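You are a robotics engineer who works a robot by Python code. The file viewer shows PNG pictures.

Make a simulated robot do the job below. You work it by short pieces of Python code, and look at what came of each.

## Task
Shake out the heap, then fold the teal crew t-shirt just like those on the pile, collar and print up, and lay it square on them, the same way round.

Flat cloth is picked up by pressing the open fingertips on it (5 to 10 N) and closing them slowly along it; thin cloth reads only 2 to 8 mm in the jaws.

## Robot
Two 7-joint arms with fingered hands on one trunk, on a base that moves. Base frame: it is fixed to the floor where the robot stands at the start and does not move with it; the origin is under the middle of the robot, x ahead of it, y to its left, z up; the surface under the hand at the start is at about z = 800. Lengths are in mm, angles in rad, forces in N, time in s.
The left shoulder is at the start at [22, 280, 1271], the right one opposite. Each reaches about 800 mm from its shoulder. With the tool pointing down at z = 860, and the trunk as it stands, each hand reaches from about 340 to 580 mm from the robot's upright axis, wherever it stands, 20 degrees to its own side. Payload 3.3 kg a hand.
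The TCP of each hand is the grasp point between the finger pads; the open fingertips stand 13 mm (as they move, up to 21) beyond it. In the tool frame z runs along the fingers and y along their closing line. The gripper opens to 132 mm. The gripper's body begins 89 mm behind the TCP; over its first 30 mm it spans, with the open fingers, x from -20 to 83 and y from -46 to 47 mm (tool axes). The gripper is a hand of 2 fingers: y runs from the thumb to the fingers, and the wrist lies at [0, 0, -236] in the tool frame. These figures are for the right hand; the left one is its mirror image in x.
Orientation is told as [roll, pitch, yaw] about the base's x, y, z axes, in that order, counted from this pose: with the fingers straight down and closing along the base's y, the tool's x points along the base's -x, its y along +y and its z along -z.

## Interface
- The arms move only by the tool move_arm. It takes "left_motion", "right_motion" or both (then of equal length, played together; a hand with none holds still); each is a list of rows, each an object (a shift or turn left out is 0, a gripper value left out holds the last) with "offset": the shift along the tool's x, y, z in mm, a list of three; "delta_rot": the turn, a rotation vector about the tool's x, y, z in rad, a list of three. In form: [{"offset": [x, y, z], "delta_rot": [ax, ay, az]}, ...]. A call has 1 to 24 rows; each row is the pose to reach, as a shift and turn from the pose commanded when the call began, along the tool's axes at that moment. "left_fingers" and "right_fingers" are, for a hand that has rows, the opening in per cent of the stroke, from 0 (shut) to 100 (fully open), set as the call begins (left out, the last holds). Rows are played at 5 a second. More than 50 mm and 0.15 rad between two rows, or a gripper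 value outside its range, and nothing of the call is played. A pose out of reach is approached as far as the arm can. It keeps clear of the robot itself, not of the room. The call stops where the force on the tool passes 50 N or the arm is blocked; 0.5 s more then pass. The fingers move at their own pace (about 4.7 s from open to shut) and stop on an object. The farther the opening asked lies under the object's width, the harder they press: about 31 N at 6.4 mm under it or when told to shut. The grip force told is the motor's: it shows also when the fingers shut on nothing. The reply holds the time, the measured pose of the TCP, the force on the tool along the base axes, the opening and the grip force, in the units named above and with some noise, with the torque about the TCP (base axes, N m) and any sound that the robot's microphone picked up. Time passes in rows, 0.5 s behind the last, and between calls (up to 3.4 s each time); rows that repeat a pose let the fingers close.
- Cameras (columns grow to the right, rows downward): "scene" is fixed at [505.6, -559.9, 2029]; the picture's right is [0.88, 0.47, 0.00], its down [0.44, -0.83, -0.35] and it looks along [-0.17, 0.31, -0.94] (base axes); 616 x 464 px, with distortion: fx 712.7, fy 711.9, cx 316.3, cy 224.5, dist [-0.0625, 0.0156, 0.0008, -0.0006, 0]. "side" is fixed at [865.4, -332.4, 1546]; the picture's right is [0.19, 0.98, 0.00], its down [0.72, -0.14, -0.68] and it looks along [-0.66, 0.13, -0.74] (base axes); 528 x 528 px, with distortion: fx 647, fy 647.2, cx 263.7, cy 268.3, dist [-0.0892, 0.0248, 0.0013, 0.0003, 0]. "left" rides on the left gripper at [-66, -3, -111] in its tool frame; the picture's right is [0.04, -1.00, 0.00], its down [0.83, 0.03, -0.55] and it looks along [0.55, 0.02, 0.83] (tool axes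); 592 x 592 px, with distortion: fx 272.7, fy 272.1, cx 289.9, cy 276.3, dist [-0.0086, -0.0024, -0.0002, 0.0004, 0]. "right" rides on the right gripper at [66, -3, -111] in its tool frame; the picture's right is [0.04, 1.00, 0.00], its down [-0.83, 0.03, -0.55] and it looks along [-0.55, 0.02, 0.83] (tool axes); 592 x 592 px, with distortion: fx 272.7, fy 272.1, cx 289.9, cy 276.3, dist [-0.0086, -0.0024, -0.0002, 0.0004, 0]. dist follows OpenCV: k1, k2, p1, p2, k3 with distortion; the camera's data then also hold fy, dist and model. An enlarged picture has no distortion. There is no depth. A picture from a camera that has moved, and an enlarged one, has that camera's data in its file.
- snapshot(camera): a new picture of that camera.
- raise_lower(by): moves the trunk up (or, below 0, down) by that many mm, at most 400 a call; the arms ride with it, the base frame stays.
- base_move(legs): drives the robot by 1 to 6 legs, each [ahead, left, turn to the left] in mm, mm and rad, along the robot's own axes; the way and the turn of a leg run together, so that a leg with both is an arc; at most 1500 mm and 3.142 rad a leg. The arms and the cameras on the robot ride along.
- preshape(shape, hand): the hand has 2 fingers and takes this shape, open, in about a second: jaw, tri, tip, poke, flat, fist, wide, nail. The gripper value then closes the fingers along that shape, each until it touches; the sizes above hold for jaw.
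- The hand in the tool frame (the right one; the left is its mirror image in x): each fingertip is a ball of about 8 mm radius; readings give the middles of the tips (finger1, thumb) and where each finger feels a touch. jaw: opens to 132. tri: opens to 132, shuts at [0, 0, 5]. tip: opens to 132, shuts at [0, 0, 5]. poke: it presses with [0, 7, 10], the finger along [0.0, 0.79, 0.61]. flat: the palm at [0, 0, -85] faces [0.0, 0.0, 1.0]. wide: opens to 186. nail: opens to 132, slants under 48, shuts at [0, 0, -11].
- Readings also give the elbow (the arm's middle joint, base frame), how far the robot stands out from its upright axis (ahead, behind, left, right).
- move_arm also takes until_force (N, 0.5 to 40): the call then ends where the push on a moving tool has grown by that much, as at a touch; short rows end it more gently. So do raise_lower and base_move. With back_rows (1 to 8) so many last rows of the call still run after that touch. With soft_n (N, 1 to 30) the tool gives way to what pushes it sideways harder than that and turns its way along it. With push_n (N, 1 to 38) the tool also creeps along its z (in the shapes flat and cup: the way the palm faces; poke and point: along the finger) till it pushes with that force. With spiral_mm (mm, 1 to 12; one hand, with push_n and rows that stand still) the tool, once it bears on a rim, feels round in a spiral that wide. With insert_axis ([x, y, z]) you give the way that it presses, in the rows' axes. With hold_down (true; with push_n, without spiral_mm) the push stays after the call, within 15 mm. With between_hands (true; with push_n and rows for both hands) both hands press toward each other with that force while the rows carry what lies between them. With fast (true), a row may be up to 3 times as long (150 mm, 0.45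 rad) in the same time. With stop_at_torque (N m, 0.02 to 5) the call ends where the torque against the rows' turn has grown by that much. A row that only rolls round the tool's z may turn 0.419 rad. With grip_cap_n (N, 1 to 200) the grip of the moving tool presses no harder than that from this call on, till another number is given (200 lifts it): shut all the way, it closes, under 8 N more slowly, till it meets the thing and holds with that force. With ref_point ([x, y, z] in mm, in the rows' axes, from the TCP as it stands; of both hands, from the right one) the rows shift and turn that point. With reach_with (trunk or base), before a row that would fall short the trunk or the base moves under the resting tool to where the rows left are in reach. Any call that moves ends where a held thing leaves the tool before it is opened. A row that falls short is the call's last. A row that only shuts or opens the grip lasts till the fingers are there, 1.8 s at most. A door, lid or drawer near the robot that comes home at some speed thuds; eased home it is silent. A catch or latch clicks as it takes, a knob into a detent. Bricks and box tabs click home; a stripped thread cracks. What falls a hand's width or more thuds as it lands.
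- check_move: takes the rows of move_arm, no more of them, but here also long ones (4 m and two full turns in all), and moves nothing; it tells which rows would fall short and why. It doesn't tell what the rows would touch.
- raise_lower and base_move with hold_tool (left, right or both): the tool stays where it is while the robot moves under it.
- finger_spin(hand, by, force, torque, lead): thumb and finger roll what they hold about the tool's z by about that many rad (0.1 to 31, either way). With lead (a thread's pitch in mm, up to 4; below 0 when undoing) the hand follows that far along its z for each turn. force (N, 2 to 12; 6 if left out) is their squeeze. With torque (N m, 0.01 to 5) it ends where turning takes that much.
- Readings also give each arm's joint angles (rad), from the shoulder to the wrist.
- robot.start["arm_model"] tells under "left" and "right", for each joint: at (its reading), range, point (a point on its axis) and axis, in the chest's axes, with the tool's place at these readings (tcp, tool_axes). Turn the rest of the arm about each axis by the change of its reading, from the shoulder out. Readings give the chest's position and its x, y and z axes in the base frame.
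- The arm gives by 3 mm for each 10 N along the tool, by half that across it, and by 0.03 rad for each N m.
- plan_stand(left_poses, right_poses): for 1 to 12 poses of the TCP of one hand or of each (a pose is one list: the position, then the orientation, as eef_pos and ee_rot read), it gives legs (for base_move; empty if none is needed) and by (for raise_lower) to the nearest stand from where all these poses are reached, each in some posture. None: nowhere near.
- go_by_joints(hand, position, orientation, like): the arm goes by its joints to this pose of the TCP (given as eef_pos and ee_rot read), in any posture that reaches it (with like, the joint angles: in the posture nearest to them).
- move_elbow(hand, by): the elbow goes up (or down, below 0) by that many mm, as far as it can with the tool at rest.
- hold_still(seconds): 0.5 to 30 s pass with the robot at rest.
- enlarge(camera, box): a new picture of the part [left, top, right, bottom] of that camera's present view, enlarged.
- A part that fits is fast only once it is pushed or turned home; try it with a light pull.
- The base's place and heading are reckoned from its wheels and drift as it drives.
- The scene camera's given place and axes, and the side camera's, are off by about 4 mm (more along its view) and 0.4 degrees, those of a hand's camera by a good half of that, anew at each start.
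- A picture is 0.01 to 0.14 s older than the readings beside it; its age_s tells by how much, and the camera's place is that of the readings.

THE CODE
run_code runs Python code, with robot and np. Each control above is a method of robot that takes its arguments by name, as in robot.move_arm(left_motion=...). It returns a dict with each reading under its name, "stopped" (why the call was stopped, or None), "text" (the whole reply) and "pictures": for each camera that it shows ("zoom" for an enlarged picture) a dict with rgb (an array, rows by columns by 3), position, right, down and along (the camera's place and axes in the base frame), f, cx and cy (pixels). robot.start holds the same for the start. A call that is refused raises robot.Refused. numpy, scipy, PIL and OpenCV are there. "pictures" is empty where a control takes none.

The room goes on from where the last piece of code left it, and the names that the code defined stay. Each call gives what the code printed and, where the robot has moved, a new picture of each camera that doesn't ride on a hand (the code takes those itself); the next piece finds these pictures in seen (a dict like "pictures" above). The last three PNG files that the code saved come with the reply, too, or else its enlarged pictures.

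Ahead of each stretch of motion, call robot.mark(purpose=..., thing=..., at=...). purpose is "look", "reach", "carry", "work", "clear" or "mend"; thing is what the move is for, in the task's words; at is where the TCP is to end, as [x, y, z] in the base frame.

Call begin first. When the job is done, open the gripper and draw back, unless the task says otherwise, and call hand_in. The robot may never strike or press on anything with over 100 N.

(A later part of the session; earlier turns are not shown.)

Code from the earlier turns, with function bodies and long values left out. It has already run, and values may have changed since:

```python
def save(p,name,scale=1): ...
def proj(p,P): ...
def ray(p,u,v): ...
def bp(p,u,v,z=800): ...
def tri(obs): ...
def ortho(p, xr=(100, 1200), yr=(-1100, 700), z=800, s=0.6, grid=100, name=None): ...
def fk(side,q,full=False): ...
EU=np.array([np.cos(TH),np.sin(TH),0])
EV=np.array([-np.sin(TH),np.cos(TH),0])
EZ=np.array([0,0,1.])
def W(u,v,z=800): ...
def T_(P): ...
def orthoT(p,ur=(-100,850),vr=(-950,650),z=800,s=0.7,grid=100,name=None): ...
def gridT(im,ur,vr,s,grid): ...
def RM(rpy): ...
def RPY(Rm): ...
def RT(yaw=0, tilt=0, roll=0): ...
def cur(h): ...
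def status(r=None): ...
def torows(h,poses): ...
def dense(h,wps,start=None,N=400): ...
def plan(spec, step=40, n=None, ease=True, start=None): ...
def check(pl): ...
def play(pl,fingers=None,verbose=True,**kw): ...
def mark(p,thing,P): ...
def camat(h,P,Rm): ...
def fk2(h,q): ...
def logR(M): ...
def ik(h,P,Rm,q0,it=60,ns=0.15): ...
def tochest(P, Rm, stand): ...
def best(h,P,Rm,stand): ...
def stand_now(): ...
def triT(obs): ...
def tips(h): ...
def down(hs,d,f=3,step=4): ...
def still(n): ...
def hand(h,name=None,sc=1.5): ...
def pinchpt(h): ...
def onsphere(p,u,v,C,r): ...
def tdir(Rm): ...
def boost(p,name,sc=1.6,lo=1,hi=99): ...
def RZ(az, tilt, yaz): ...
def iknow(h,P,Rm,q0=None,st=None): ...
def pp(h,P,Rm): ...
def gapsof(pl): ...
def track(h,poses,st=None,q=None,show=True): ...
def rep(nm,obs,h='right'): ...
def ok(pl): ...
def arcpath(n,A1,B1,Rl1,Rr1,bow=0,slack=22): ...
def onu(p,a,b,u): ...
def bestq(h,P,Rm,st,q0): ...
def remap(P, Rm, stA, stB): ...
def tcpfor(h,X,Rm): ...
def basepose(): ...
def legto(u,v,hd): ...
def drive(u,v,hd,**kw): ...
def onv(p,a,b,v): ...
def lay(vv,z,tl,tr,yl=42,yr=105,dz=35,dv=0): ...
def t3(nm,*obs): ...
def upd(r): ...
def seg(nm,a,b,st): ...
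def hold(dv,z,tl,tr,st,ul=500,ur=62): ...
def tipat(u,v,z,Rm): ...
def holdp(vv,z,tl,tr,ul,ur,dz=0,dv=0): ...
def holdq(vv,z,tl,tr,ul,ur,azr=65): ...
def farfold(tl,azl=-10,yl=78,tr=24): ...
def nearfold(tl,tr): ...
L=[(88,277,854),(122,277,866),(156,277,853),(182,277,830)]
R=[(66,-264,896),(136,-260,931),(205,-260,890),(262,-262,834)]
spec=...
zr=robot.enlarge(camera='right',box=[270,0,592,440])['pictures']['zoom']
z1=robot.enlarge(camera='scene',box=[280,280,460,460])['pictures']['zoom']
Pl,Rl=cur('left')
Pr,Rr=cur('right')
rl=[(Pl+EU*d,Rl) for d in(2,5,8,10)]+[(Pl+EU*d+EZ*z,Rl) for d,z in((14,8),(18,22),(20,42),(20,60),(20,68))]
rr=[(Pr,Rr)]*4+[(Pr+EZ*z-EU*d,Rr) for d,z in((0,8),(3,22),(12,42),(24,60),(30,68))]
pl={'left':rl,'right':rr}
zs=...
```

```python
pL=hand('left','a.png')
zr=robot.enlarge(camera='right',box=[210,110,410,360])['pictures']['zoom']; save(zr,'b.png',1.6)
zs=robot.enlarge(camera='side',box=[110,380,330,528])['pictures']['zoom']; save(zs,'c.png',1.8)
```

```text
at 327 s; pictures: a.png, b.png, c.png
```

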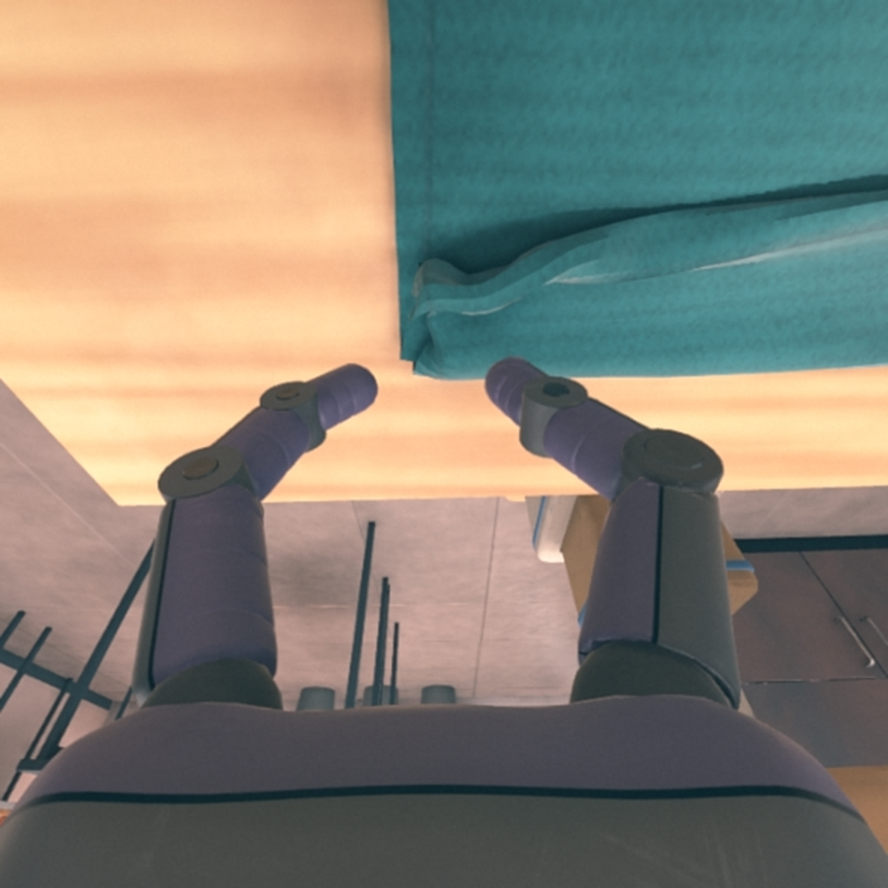

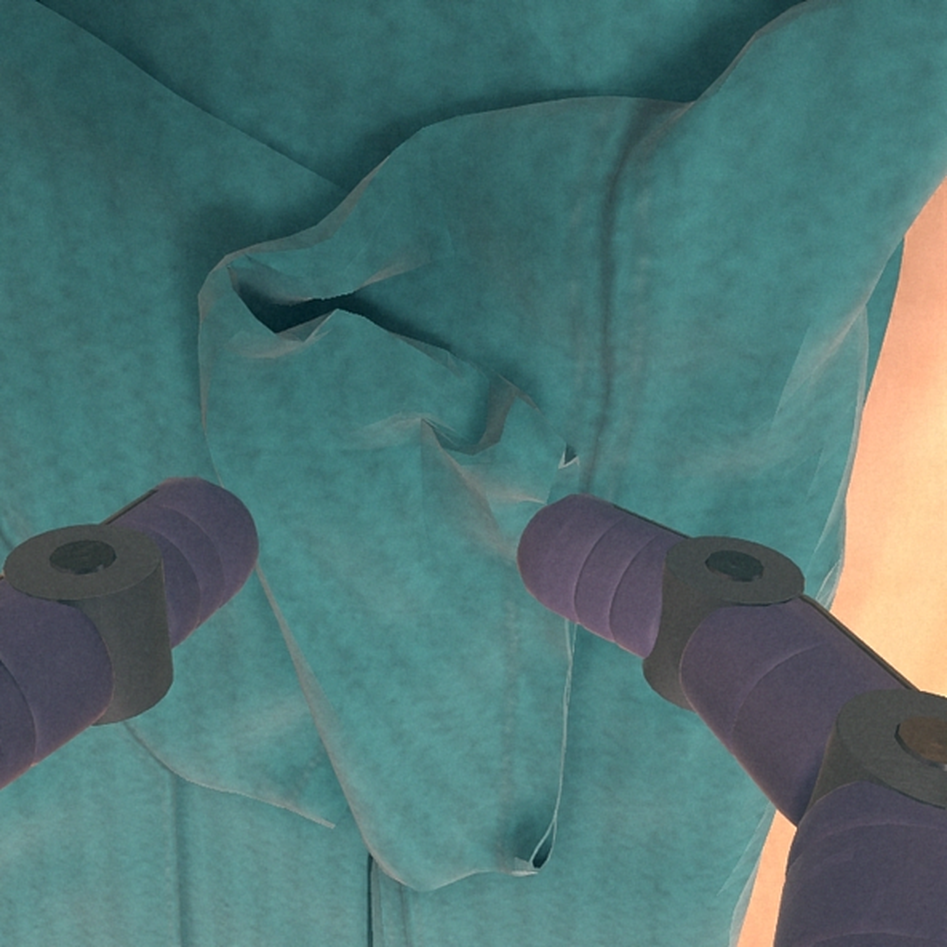

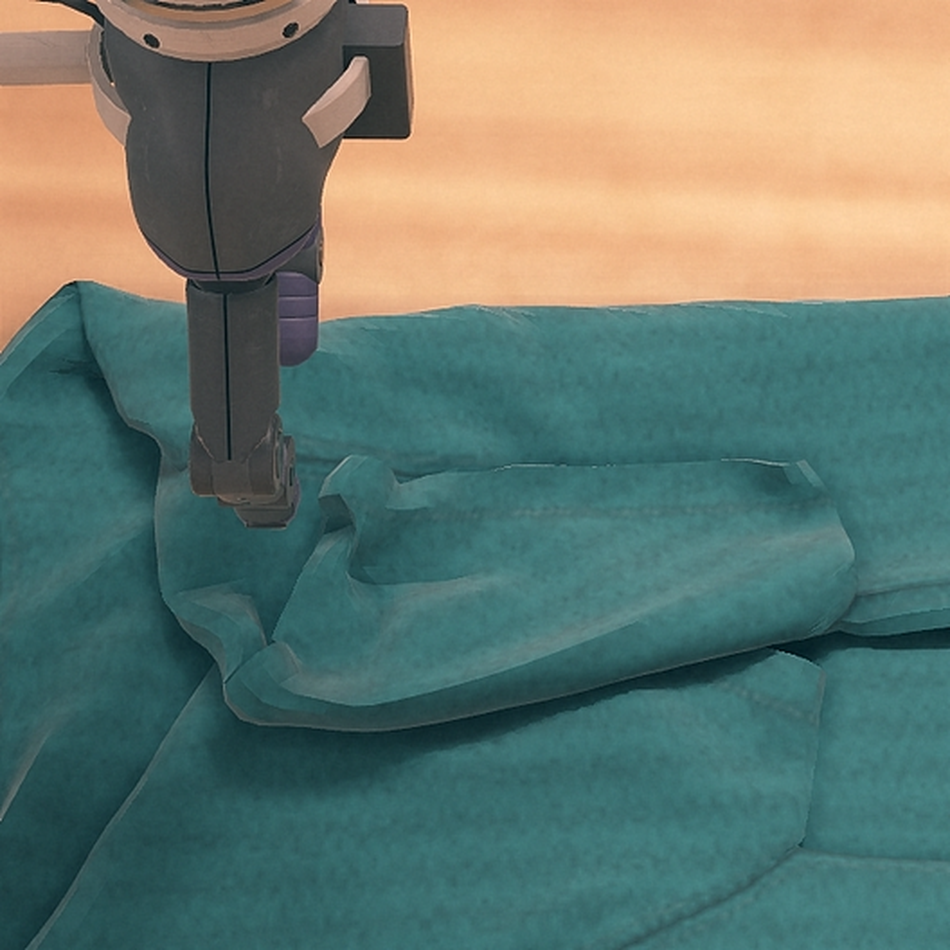

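```python
k=1.6/1.8
for nm,a,b,c_,d in[('crumple',505,378,325,495),('cufftip',570,462,398,482),('cuff low',540,868,800,462),('fold top',205,290,226,685),('kink',338,310,270,640),('farcuff low',333,825,820,668),('seam',690,103,160,435)]:
    t3(nm,(zr,a,b),(zs,c_*k,d*k)); print('    ',[T_(bp(zr,a/1.6,b/1.6,z)).round(0) for z in(808,818,828)])
print(T_(zr['position']))
```

```text
crumple [ 220. -257.  829.] [6.6 6.6]
     [array([ 225., -255.,  808.]), array([ 225., -258.,  818.]), array([ 224., -262.,  828.])]
cufftip [ 206. -236.  813.] [4.6 4.6]
     [array([ 209., -238.,  808.]), array([ 209., -242.,  818.]), array([ 210., -246.,  828.])]
cuff low [ 198. -117.  813.] [3.8 3.8]
     [array([ 201., -115.,  808.]), array([ 202., -125.,  818.]), array([ 202., -136.,  828.])]
fold top [ 277. -274.  839.] [2.4 2.4]
     [array([ 289., -267.,  808.]), array([ 286., -270.,  818.]), array([ 282., -273.,  828.])]
kink [ 256. -267.  821.] [3. 3.]
     [array([ 261., -266.,  808.]), array([ 259., -269.,  818.]), array([ 256., -272.,  828.])]
farcuff low [ 258. -114.  806.] [4.3 4.3]
     [array([ 260., -120.,  808.]), array([ 258., -130.,  818.]), array([ 256., -140.,  828.])]
seam [ 197. -306.  825.] [4.1 4.1]
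     [array([ 197., -308.,  808.]), array([ 198., -309.,  818.]), array([ 199., -310.,  828.])]
[ 216.06460026 -327.69407872 1017.4       ]
at 327 s; pictures: none, as the robot has not moved
```

```python
Rr=RZ(0,3,180)
gr=tipat(221,-250,825,Rr)
pl=plan({'right':[tipat(222,-252,850,Rr),gr]},step=22)
mark('reach','near sleeve of the t-shirt',gr[0])
if ok(pl):
    play(pl,fingers={'right':22})
    print(tips('right'))
    zr=robot.enlarge(camera='right',box=[190,150,390,350])['pictures']['zoom']; save(zr,'a.png',1.5)
    zs=robot.enlarge(camera='side',box=[110,380,330,528])['pictures']['zoom']; save(zs,'c.png',1.6)
```

```text
5 rows; every row is in reach
right fingertips at the last pose, as now bent (base frame): [[458.0, -349.0, 824.0], [508.0, -359.0, 826.0]]
left uvz [201.4 279.4 903.7] rpyT [ 0.1  9.  -0.1] F [0.0, 0.5, -0.1] gap 35.5 gf 0.1 q [1.824, 0.063, -2.546, 0.661, -1.258, 0.967, -2.578]
right uvz [ 220.7 -249.3  829.3] rpyT [-2.5 -0.1 90.3] F [0.3, 0.0, 0.1] gap 28.2 gf 0.0 q [1.714, 0.194, -2.194, 0.962, -1.084, 0.391, -0.731]
t 328.6 stopped None base [22.2, -10.2, -0.207] chest [34.3, -14.3, 1183.3]
[[ 199.6 -249.3  823.5]
 [ 244.2 -249.4  825.7]]
at 329 s; pictures: scene, side, a.png, c.png
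```

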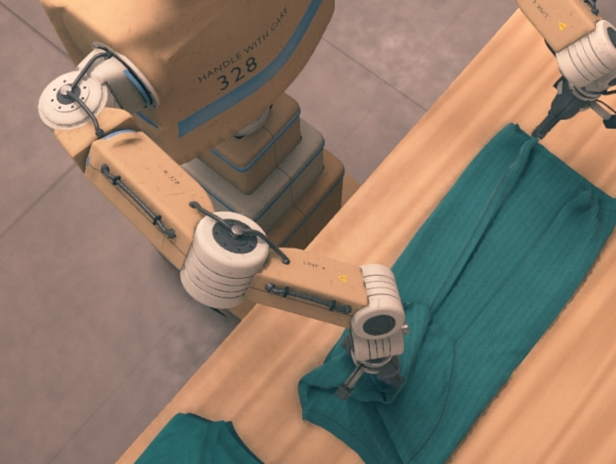

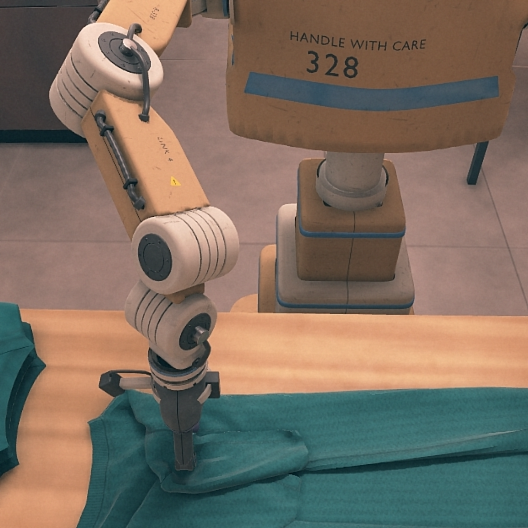

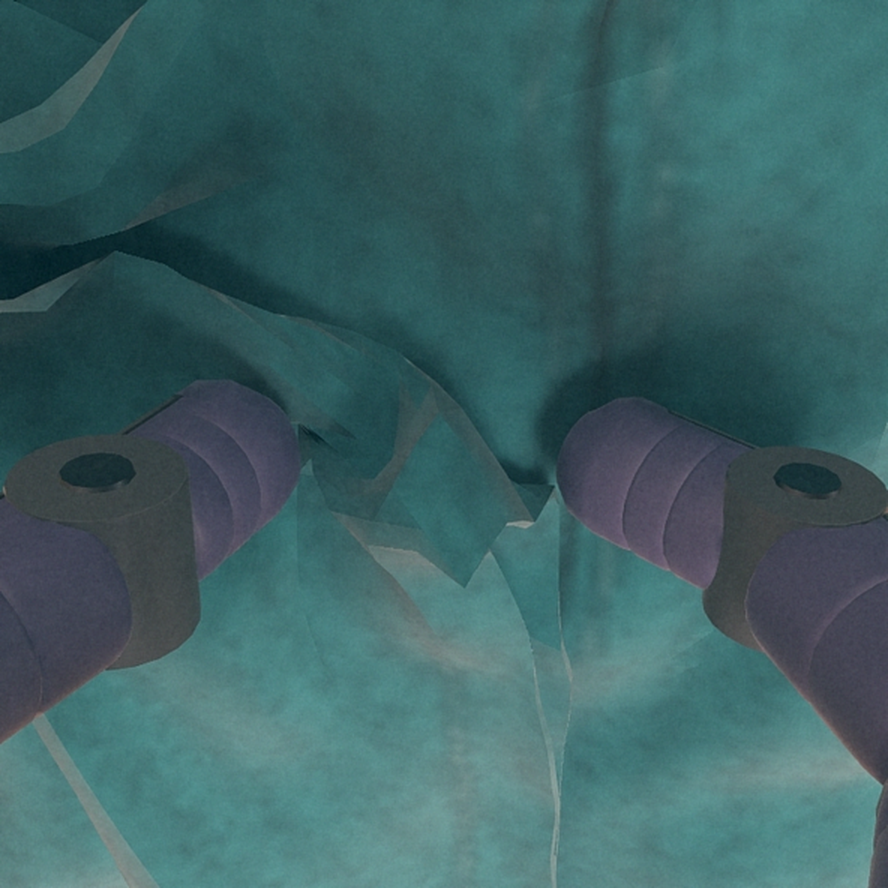

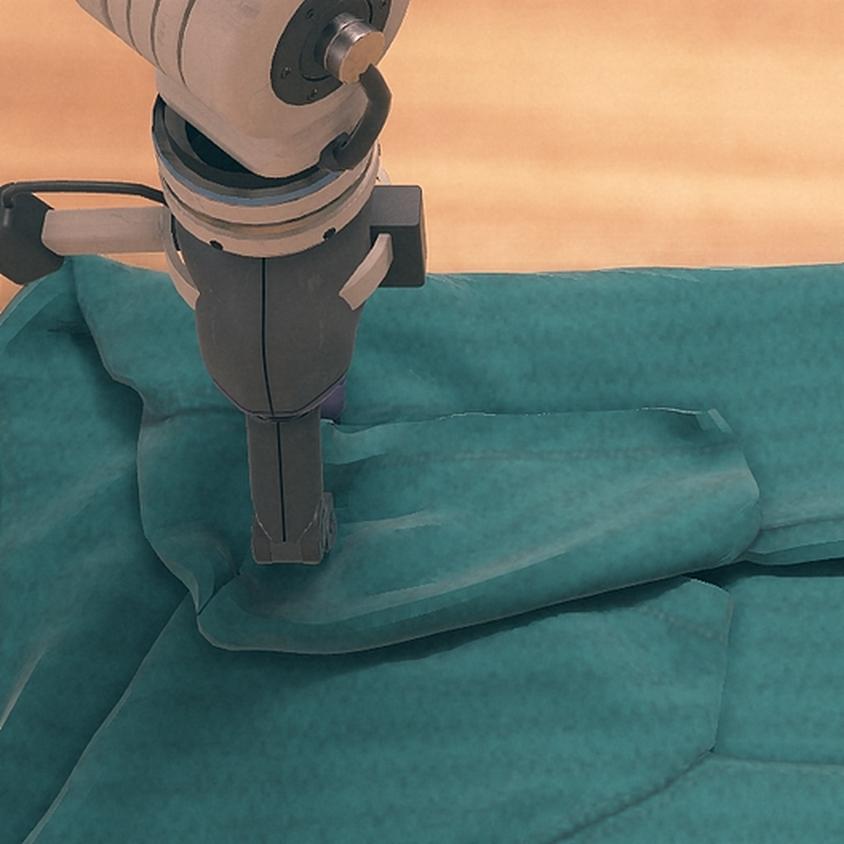

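```python
P,Rm=cur('right')
play({'right':[(P+EV*3-EZ*1.5,Rm)]*6},fingers={'right':0})
zr=robot.enlarge(camera='right',box=[190,150,390,350])['pictures']['zoom']; save(zr,'a.png',1.4)
mark('work','near sleeve of the t-shirt',W(335,-250,826))
pl=plan({'right':[tcpfor('right',W(243,-248,856),RZ(0,8,180))]},step=14)
if ok(pl):
    play(pl)
    pr=hand('right','b.png')
    zs=robot.enlarge(camera='side',box=[80,360,330,528])['pictures']['zoom']; save(zs,'c.png',1.6)
```

```text
left uvz [201.3 279.3 903.6] rpyT [ 0.1  9.  -0.1] F [-0.1, 0.5, 0.0] gap 35.5 gf 0.1 q [1.824, 0.063, -2.548, 0.661, -1.257, 0.967, -2.578]
right uvz [ 220.5 -246.   828.2] rpyT [-2.6  0.  90.3] F [0.1, -0.3, 0.3] gap 0.0 gf 31.1 q [1.71, 0.187, -2.19, 0.962, -1.082, 0.386, -0.724]
t 330.4 stopped None base [22.2, -10.2, -0.207] chest [34.2, -14.3, 1183.3]
4 rows; every row is in reach
right fingertips at the last pose, as now bent (base frame): [[497.0, -356.0, 855.0], [513.0, -359.0, 858.0]]
left uvz [201.3 279.3 903.6] rpyT [ 0.1  9.  -0.1] F [0.1, 0.4, -0.2] gap 35.5 gf 0.0 q [1.824, 0.063, -2.548, 0.661, -1.257, 0.967, -2.578]
right uvz [ 243.7 -247.9  862.7] rpyT [-7.9 -0.1 89.9] F [-0.1, 0.2, 0.1] gap 0.0 gf 31.5 q [1.782, 0.225, -2.155, 1.023, -1.08, 0.323, -0.705]
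t 331.6 stopped None base [22.2, -10.2, -0.207] chest [34.2, -14.3, 1183.3]
at 332 s; pictures: scene, side, a.png, b.png, c.png
```

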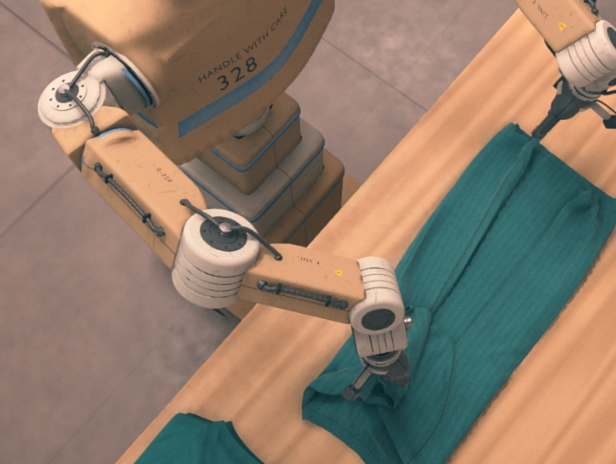

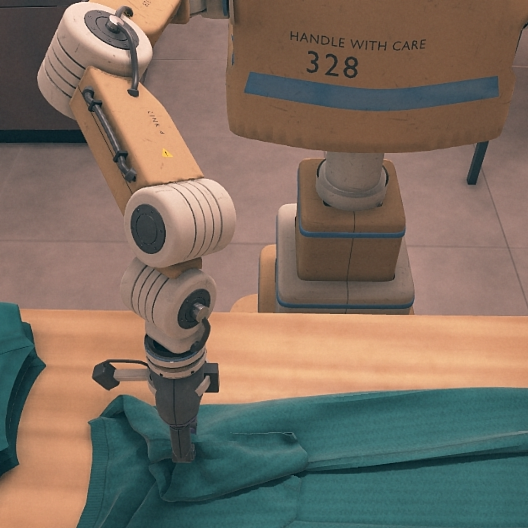

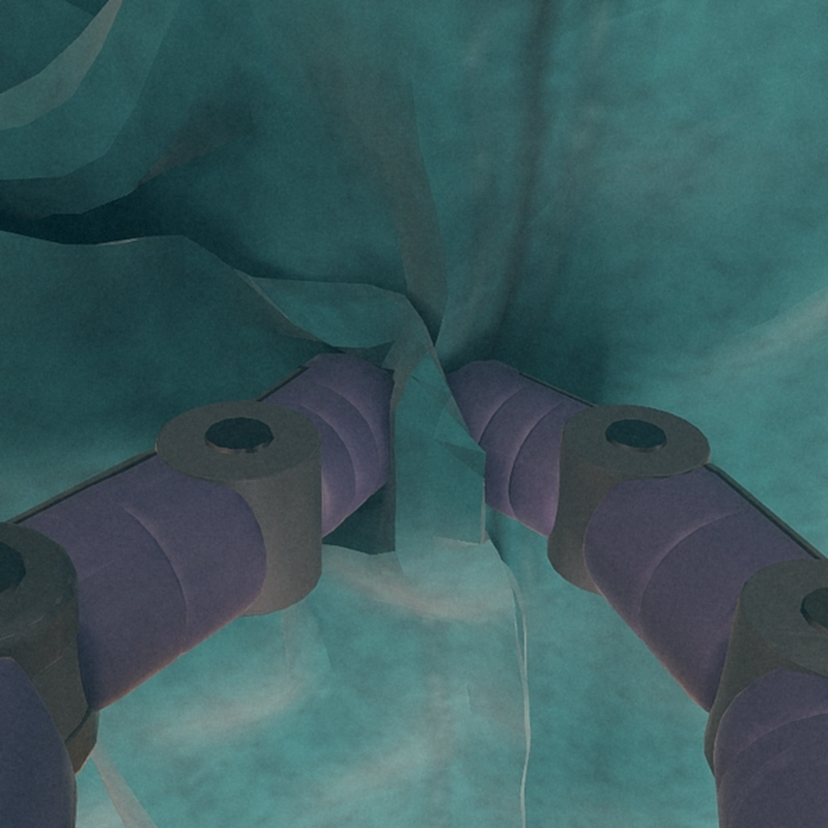

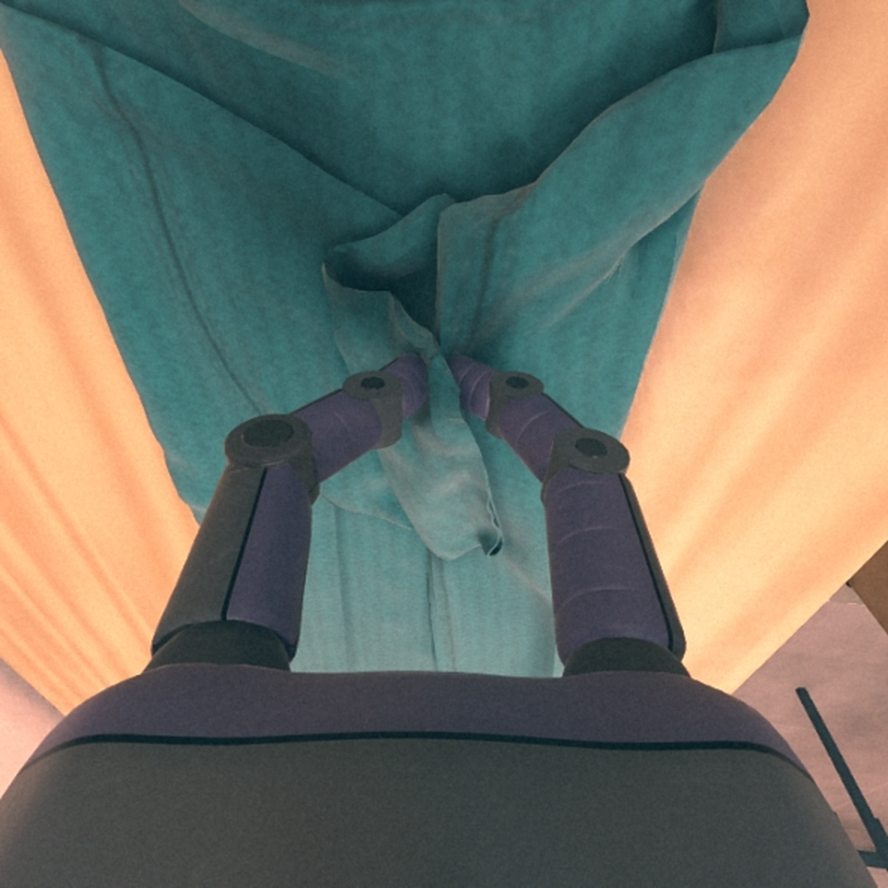

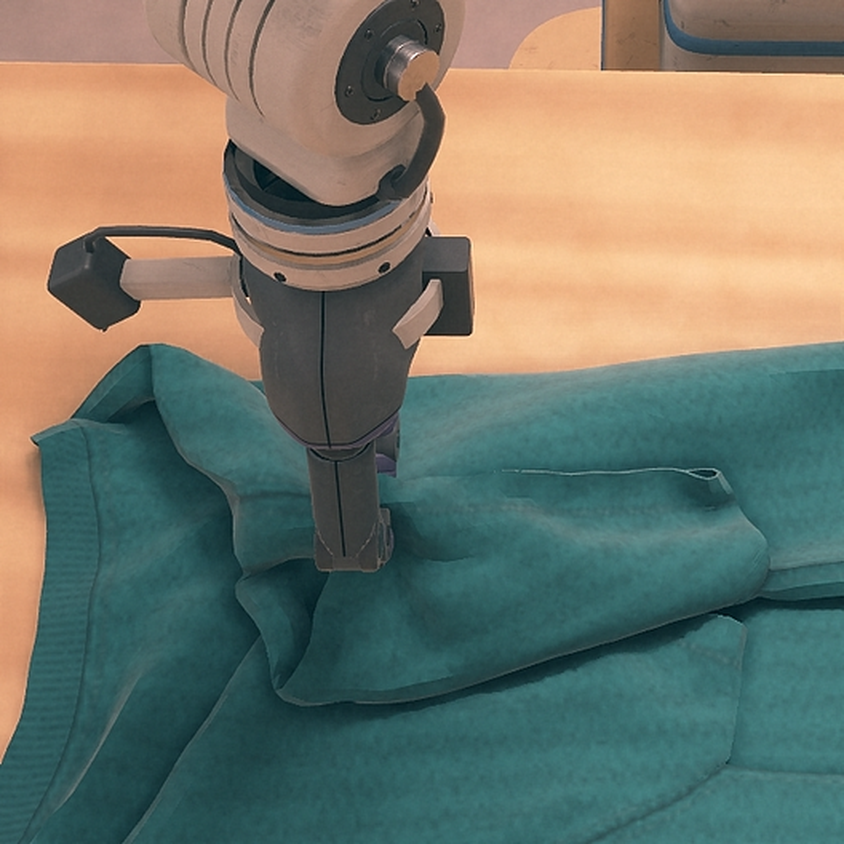

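```python
R=[(190,-250,864),(138,-254,858),(104,-258,842)]
pl=plan({'right':[tcpfor('right',W(*p),RZ(0,t,180)) for p,t in zip(R,(4,-4,-10))]},step=18)
mark('mend','near side of the t-shirt',W(208,-250,830))
if ok(pl):
    play(pl)
    ps=hand('scene'); pr=hand('right','b.png')
    zs=robot.enlarge(camera='side',box=[70,300,370,528])['pictures']['zoom']; save(zs,'a.png',1.7)
    c=orthoT(ps,(-100,500),(-550,450),803,0.95,50,'c.png')
```

```text
9 rows; every row is in reach
right fingertips at the last pose, as now bent (base frame): [[359.0, -338.0, 843.0], [375.0, -341.0, 841.0]]
left uvz [201.1 279.1 903.6] rpyT [ 0.1  9.  -0.1] F [-0.1, 0.4, -0.1] gap 35.5 gf 0.1 q [1.824, 0.063, -2.55, 0.66, -1.257, 0.969, -2.578]
right uvz [ 107.9 -257.9  848.1] rpyT [ 9.9 -0.1 89.9] F [0.6, 0.0, 0.0] gap 0.0 gf 30.7 q [1.784, 0.4, -2.065, 1.435, -1.264, 0.367, -0.562]
t 334.9 stopped None base [22.2, -10.2, -0.207] chest [33.9, -14.5, 1183.3]
at 335 s; pictures: scene, side, b.png, a.png, c.png
```

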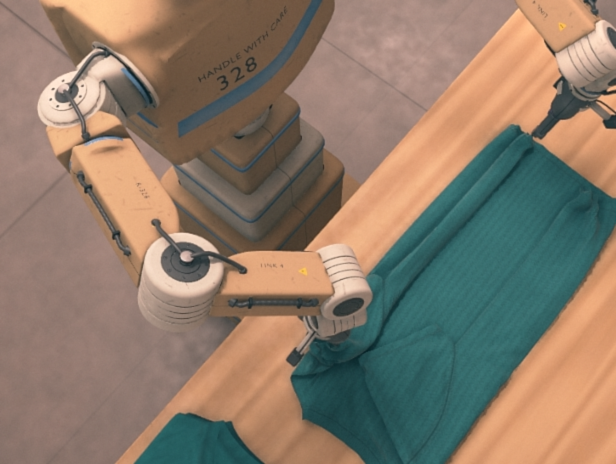

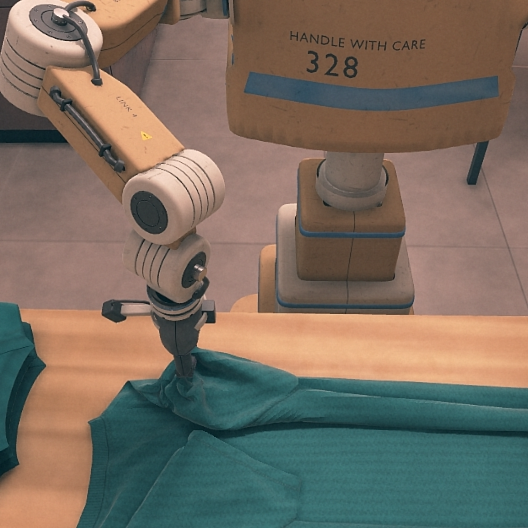

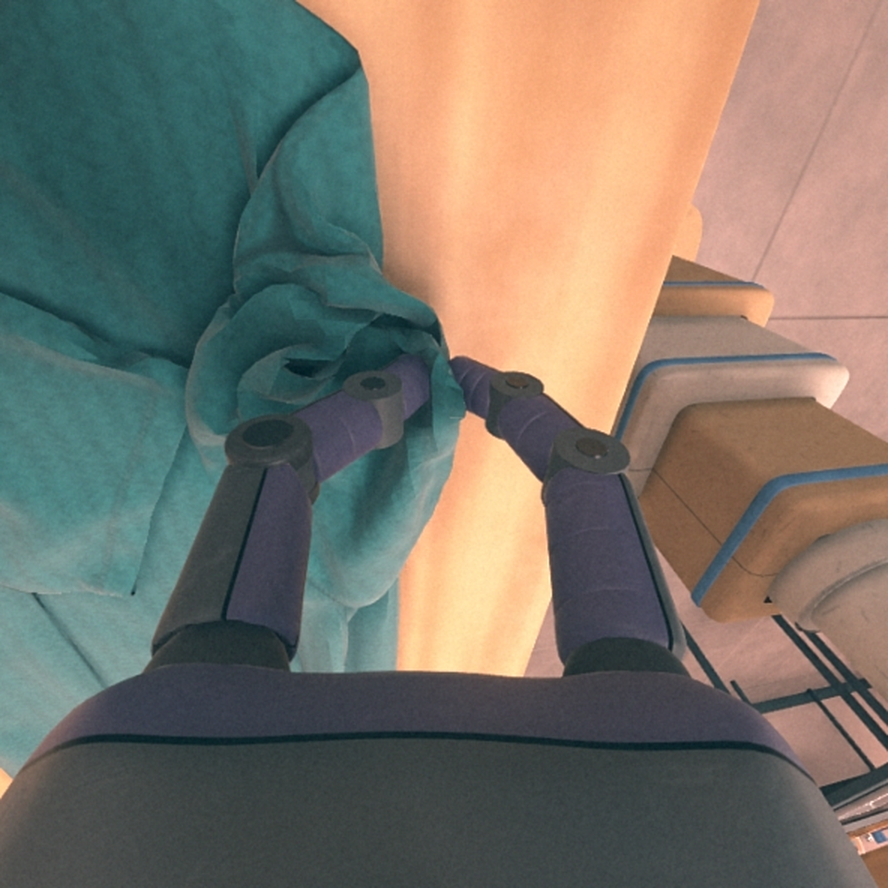

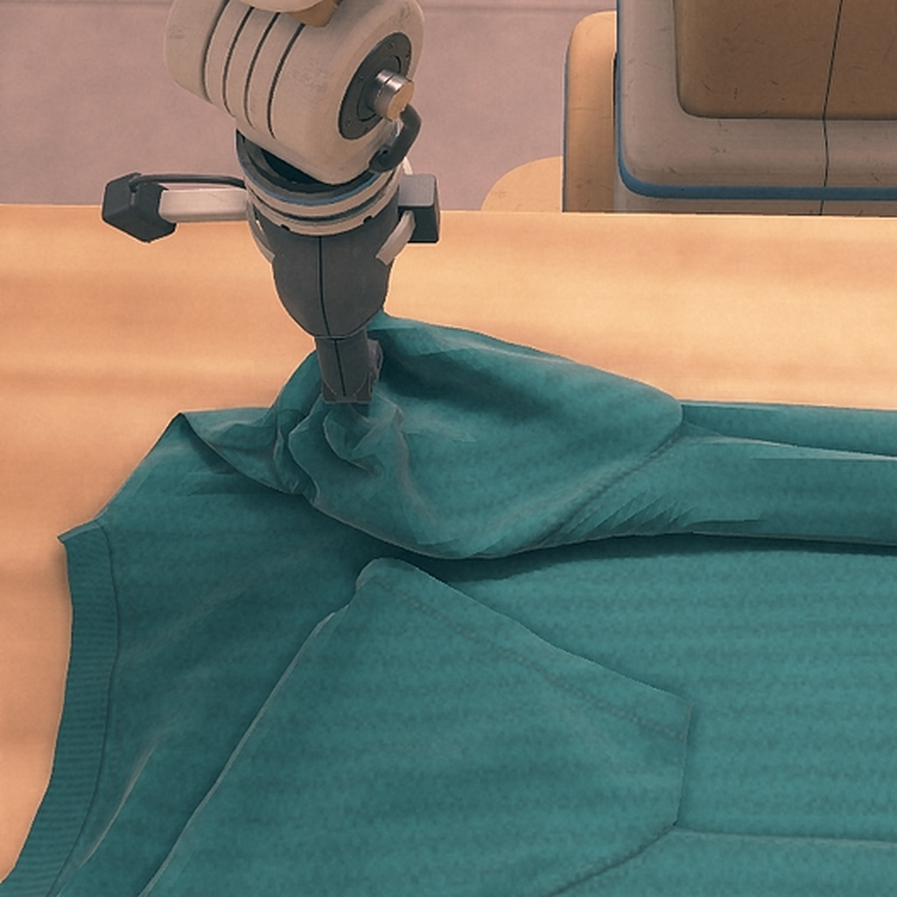

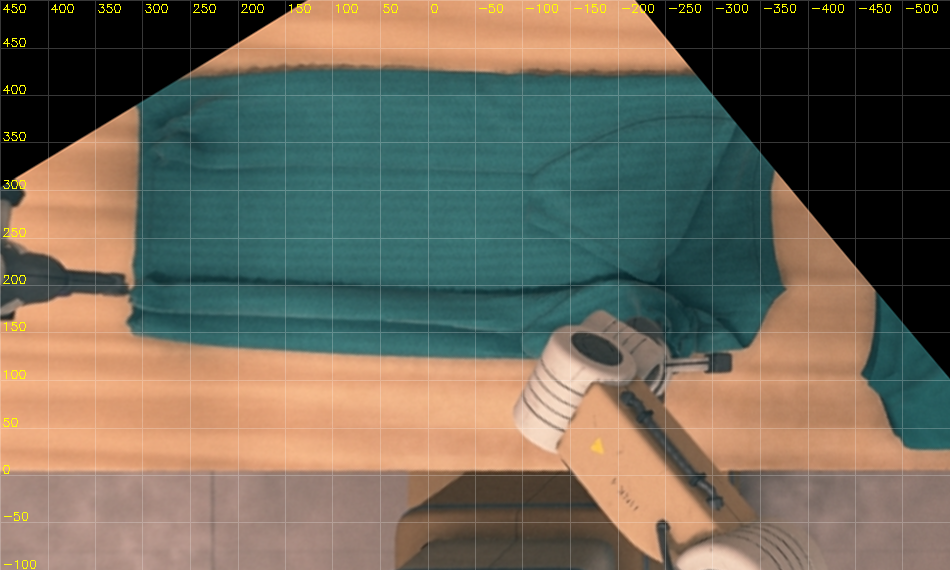

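```python
R=[(80,-256,830),(68,-254,820)]
Rr=RZ(0,-6,180)
pl=plan({'right':[tcpfor('right',W(*p),Rr) for p in R]},step=14)
mark('mend','near sleeve of the t-shirt',pl['right'][-1][0])
if ok(pl):
    play(pl)
    P,Rm=cur('right')
    rows=[(P-EU*d,Rm) for d in(3,7,11)]+[(P-EU*d+EZ*z,Rm) for d,z in((14,6),(16,18),(16,36),(16,48))]
    play({'right':rows},fingers={'right':22})
    ps=hand('scene'); pr=hand('right','b.png')
    zs=robot.enlarge(camera='side',box=[70,270,340,480])['pictures']['zoom']; save(zs,'a.png',1.7)
    c=orthoT(ps,(-100,500),(-550,450),803,0.95,50,'c.png')
```

```text
5 rows; every row is in reach
right fingertips at the last pose, as now bent (base frame): [[324.0, -327.0, 820.0], [340.0, -330.0, 819.0]]
left uvz [201.  279.  903.7] rpyT [ 0.1  9.  -0.1] F [-0.1, 0.0, 0.1] gap 35.5 gf 0.1 q [1.817, 0.061, -2.55, 0.656, -1.251, 0.967, -2.574]
right uvz [  70.5 -254.3  826. ] rpyT [ 6.3  0.2 90. ] F [0.5, 0.0, 0.3] gap 0.0 gf 30.8 q [1.749, 0.499, -2.051, 1.726, -1.19, 0.164, -0.367]
t 336.7 stopped None base [22.2, -10.2, -0.207] chest [33.5, -14.6, 1185.8]
left uvz [200.9 279.1 903.6] rpyT [ 0.1  9.  -0.1] F [-0.1, -0.1, 0.1] gap 35.5 gf 0.1 q [1.817, 0.061, -2.552, 0.656, -1.251, 0.969, -2.574]
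right uvz [  54.1 -255.   874.1] rpyT [ 6.1  0.1 90. ] F [0.0, 0.0, -0.2] gap 29.8 gf 0.1 q [1.855, 0.559, -1.984, 1.881, -1.274, 0.222, -0.281]
t 338.5 stopped None base [22.2, -10.2, -0.207] chest [33.3, -14.5, 1185.8]
at 339 s; pictures: scene, side, b.png, a.png, c.png
```

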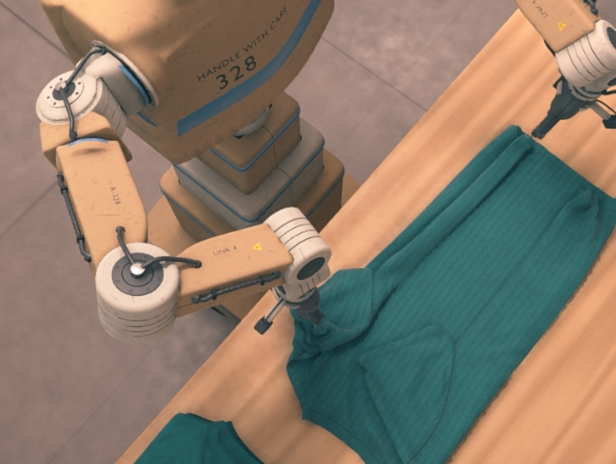

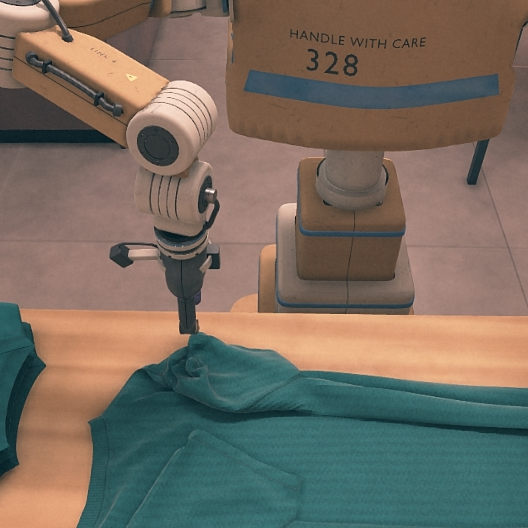

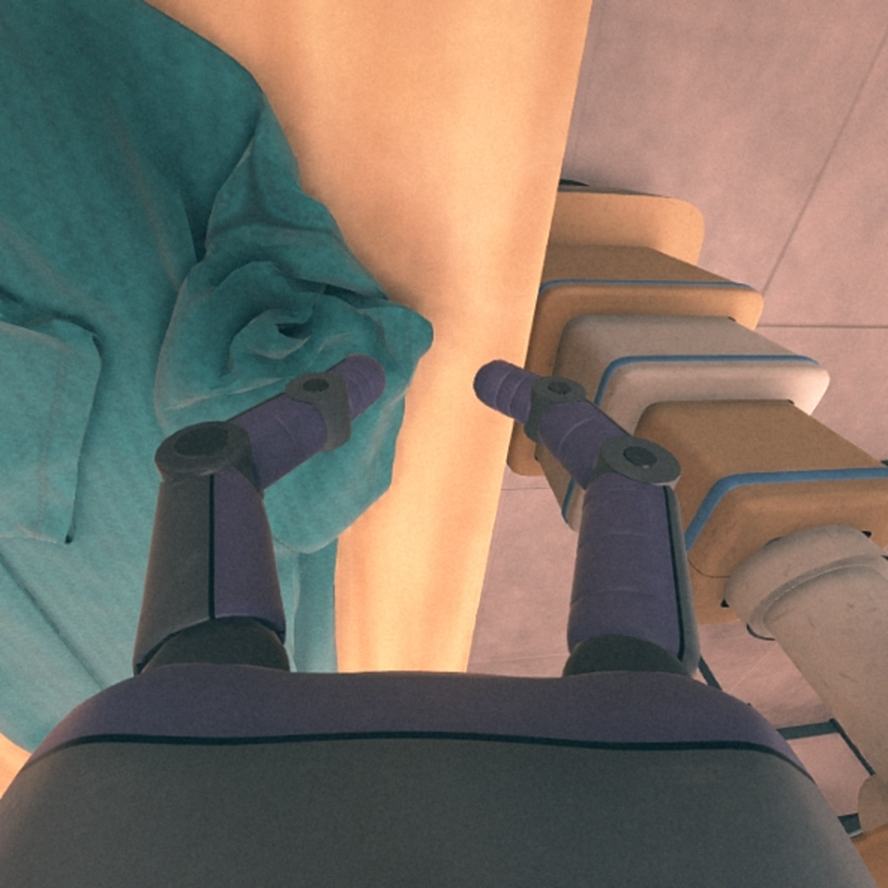

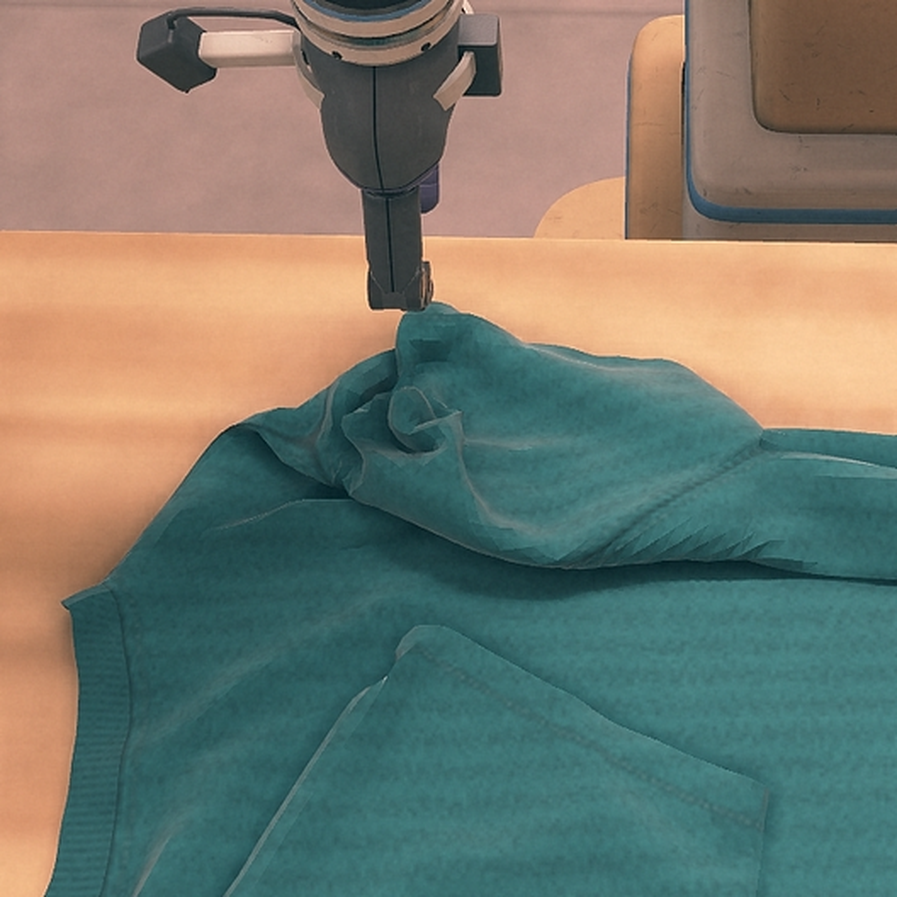

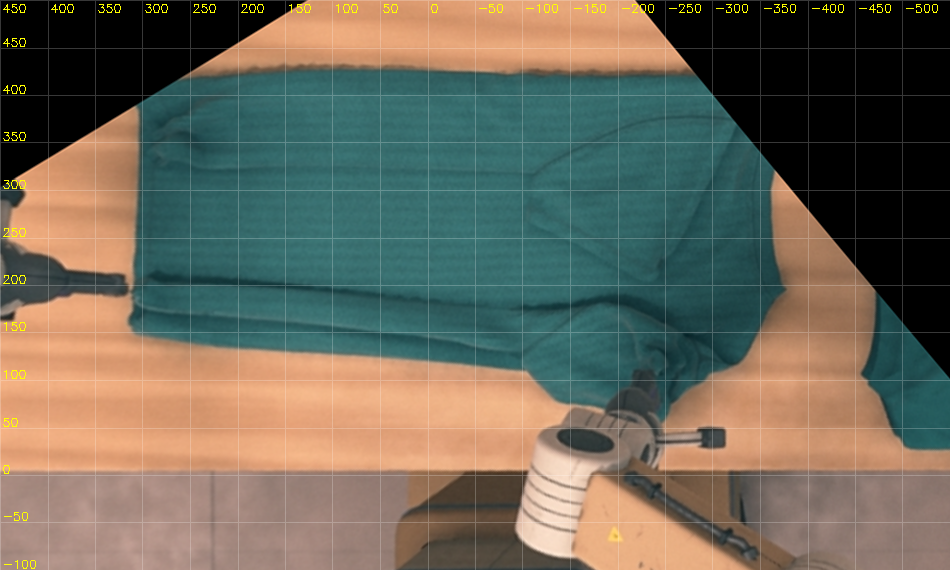

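```python
zr=robot.enlarge(camera='right',box=[140,130,360,400])['pictures']['zoom']; save(zr,'a.png',1.6)
z1=robot.enlarge(camera='scene',box=[270,240,410,390])['pictures']['zoom']; save(z1,'b.png',1.5)
B=orthoT(pr,(0,250),(-400,-60),812,2.8,25,'c.png')
```

```text
at 339 s; pictures: a.png, b.png, c.png
```

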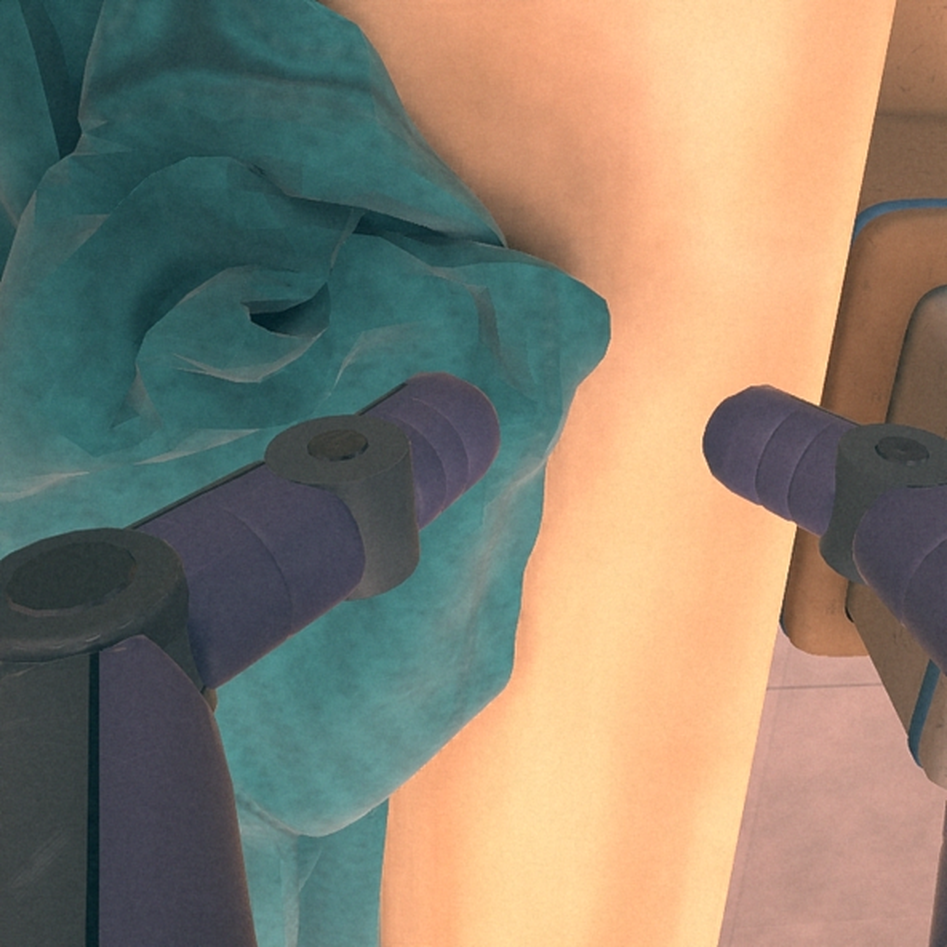

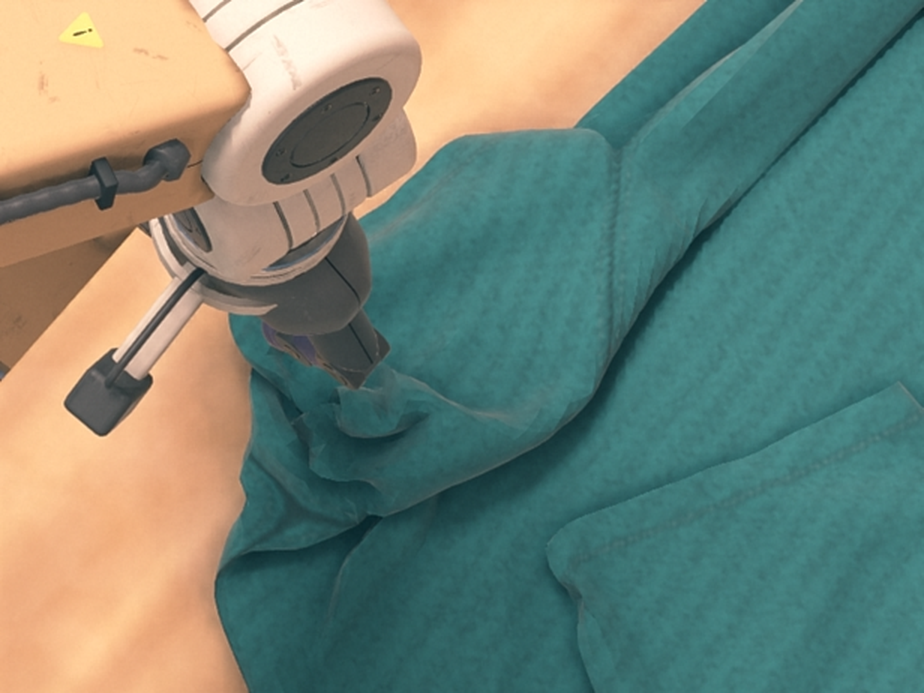

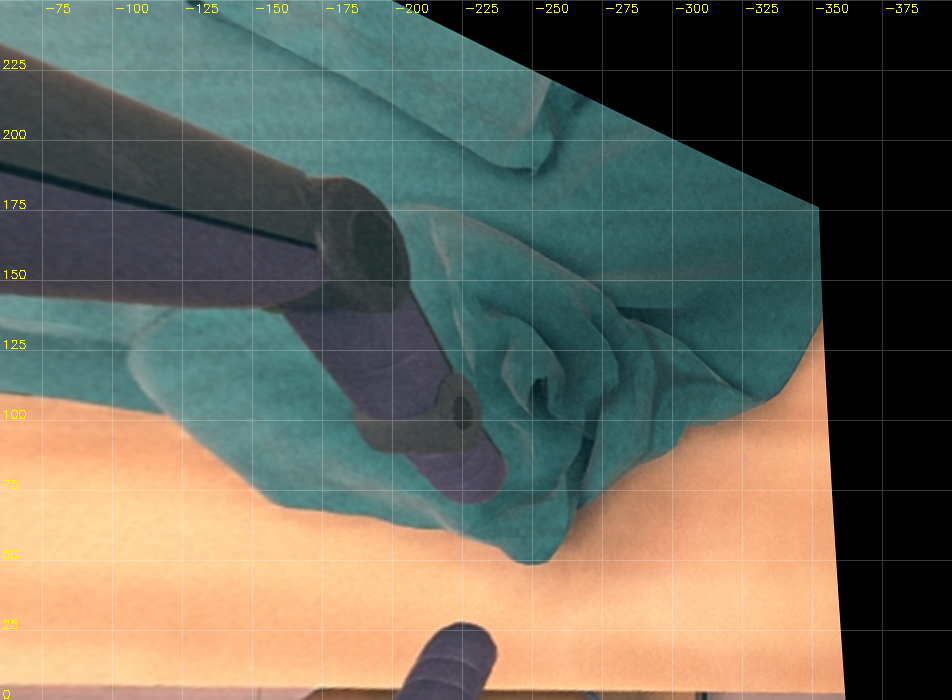

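```python
zs=robot.enlarge(camera='side',box=[70,270,340,480])['pictures']['zoom']
t3('nose',(zr,600,325),(zs,432*1.6/1.7,306*1.6/1.7))
print([T_(bp(zr,605/1.6,325/1.6,z)).round(0) for z in(808,818,828)],T_(zr['position']))
Rr=RT(8,0)
gr=tipat(58,-252,824,Rr)
pl=plan({'right':[tipat(56,-252,850,RT(20,0)),gr]},step=25)
mark('reach','near sleeve of the t-shirt',gr[0])
if ok(pl):
    play(pl,fingers={'right':26})
    print(tips('right'))
    zr2=robot.enlarge(camera='right',box=[190,150,390,350])['pictures']['zoom']; save(zr2,'a.png',1.6)
```

```text
nose [  49. -250.  818.] [2.6 2.6]
[array([  49., -249.,  808.]), array([  50., -253.,  818.]), array([  51., -257.,  828.])] [  68.4428727  -320.88852577  983.1       ]
21 rows; every row is in reach
right fingertips at the last pose, as now bent (base frame): [[325.0, -302.0, 824.0], [322.0, -346.0, 824.0]]
left uvz [200.9 279.1 903.7] rpyT [ 0.1  9.  -0.1] F [-0.3, 0.2, 0.1] gap 35.5 gf 0.0 q [1.819, 0.061, -2.552, 0.656, -1.251, 0.969, -2.574]
right uvz [  58.  -252.   828.6] rpyT [ 0.2 -0.1  8.2] F [0.5, 0.1, 0.1] gap 34.9 gf 0.1 q [1.716, 0.586, -1.963, 1.932, -1.225, -0.026, 1.176]
t 343.3 stopped None base [22.2, -10.2, -0.207] chest [33.4, -14.6, 1185.3]
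[[  54.5 -227.9  823.9]
 [  61.3 -277.8  823.7]]
at 343 s; pictures: scene, side, a.png
```

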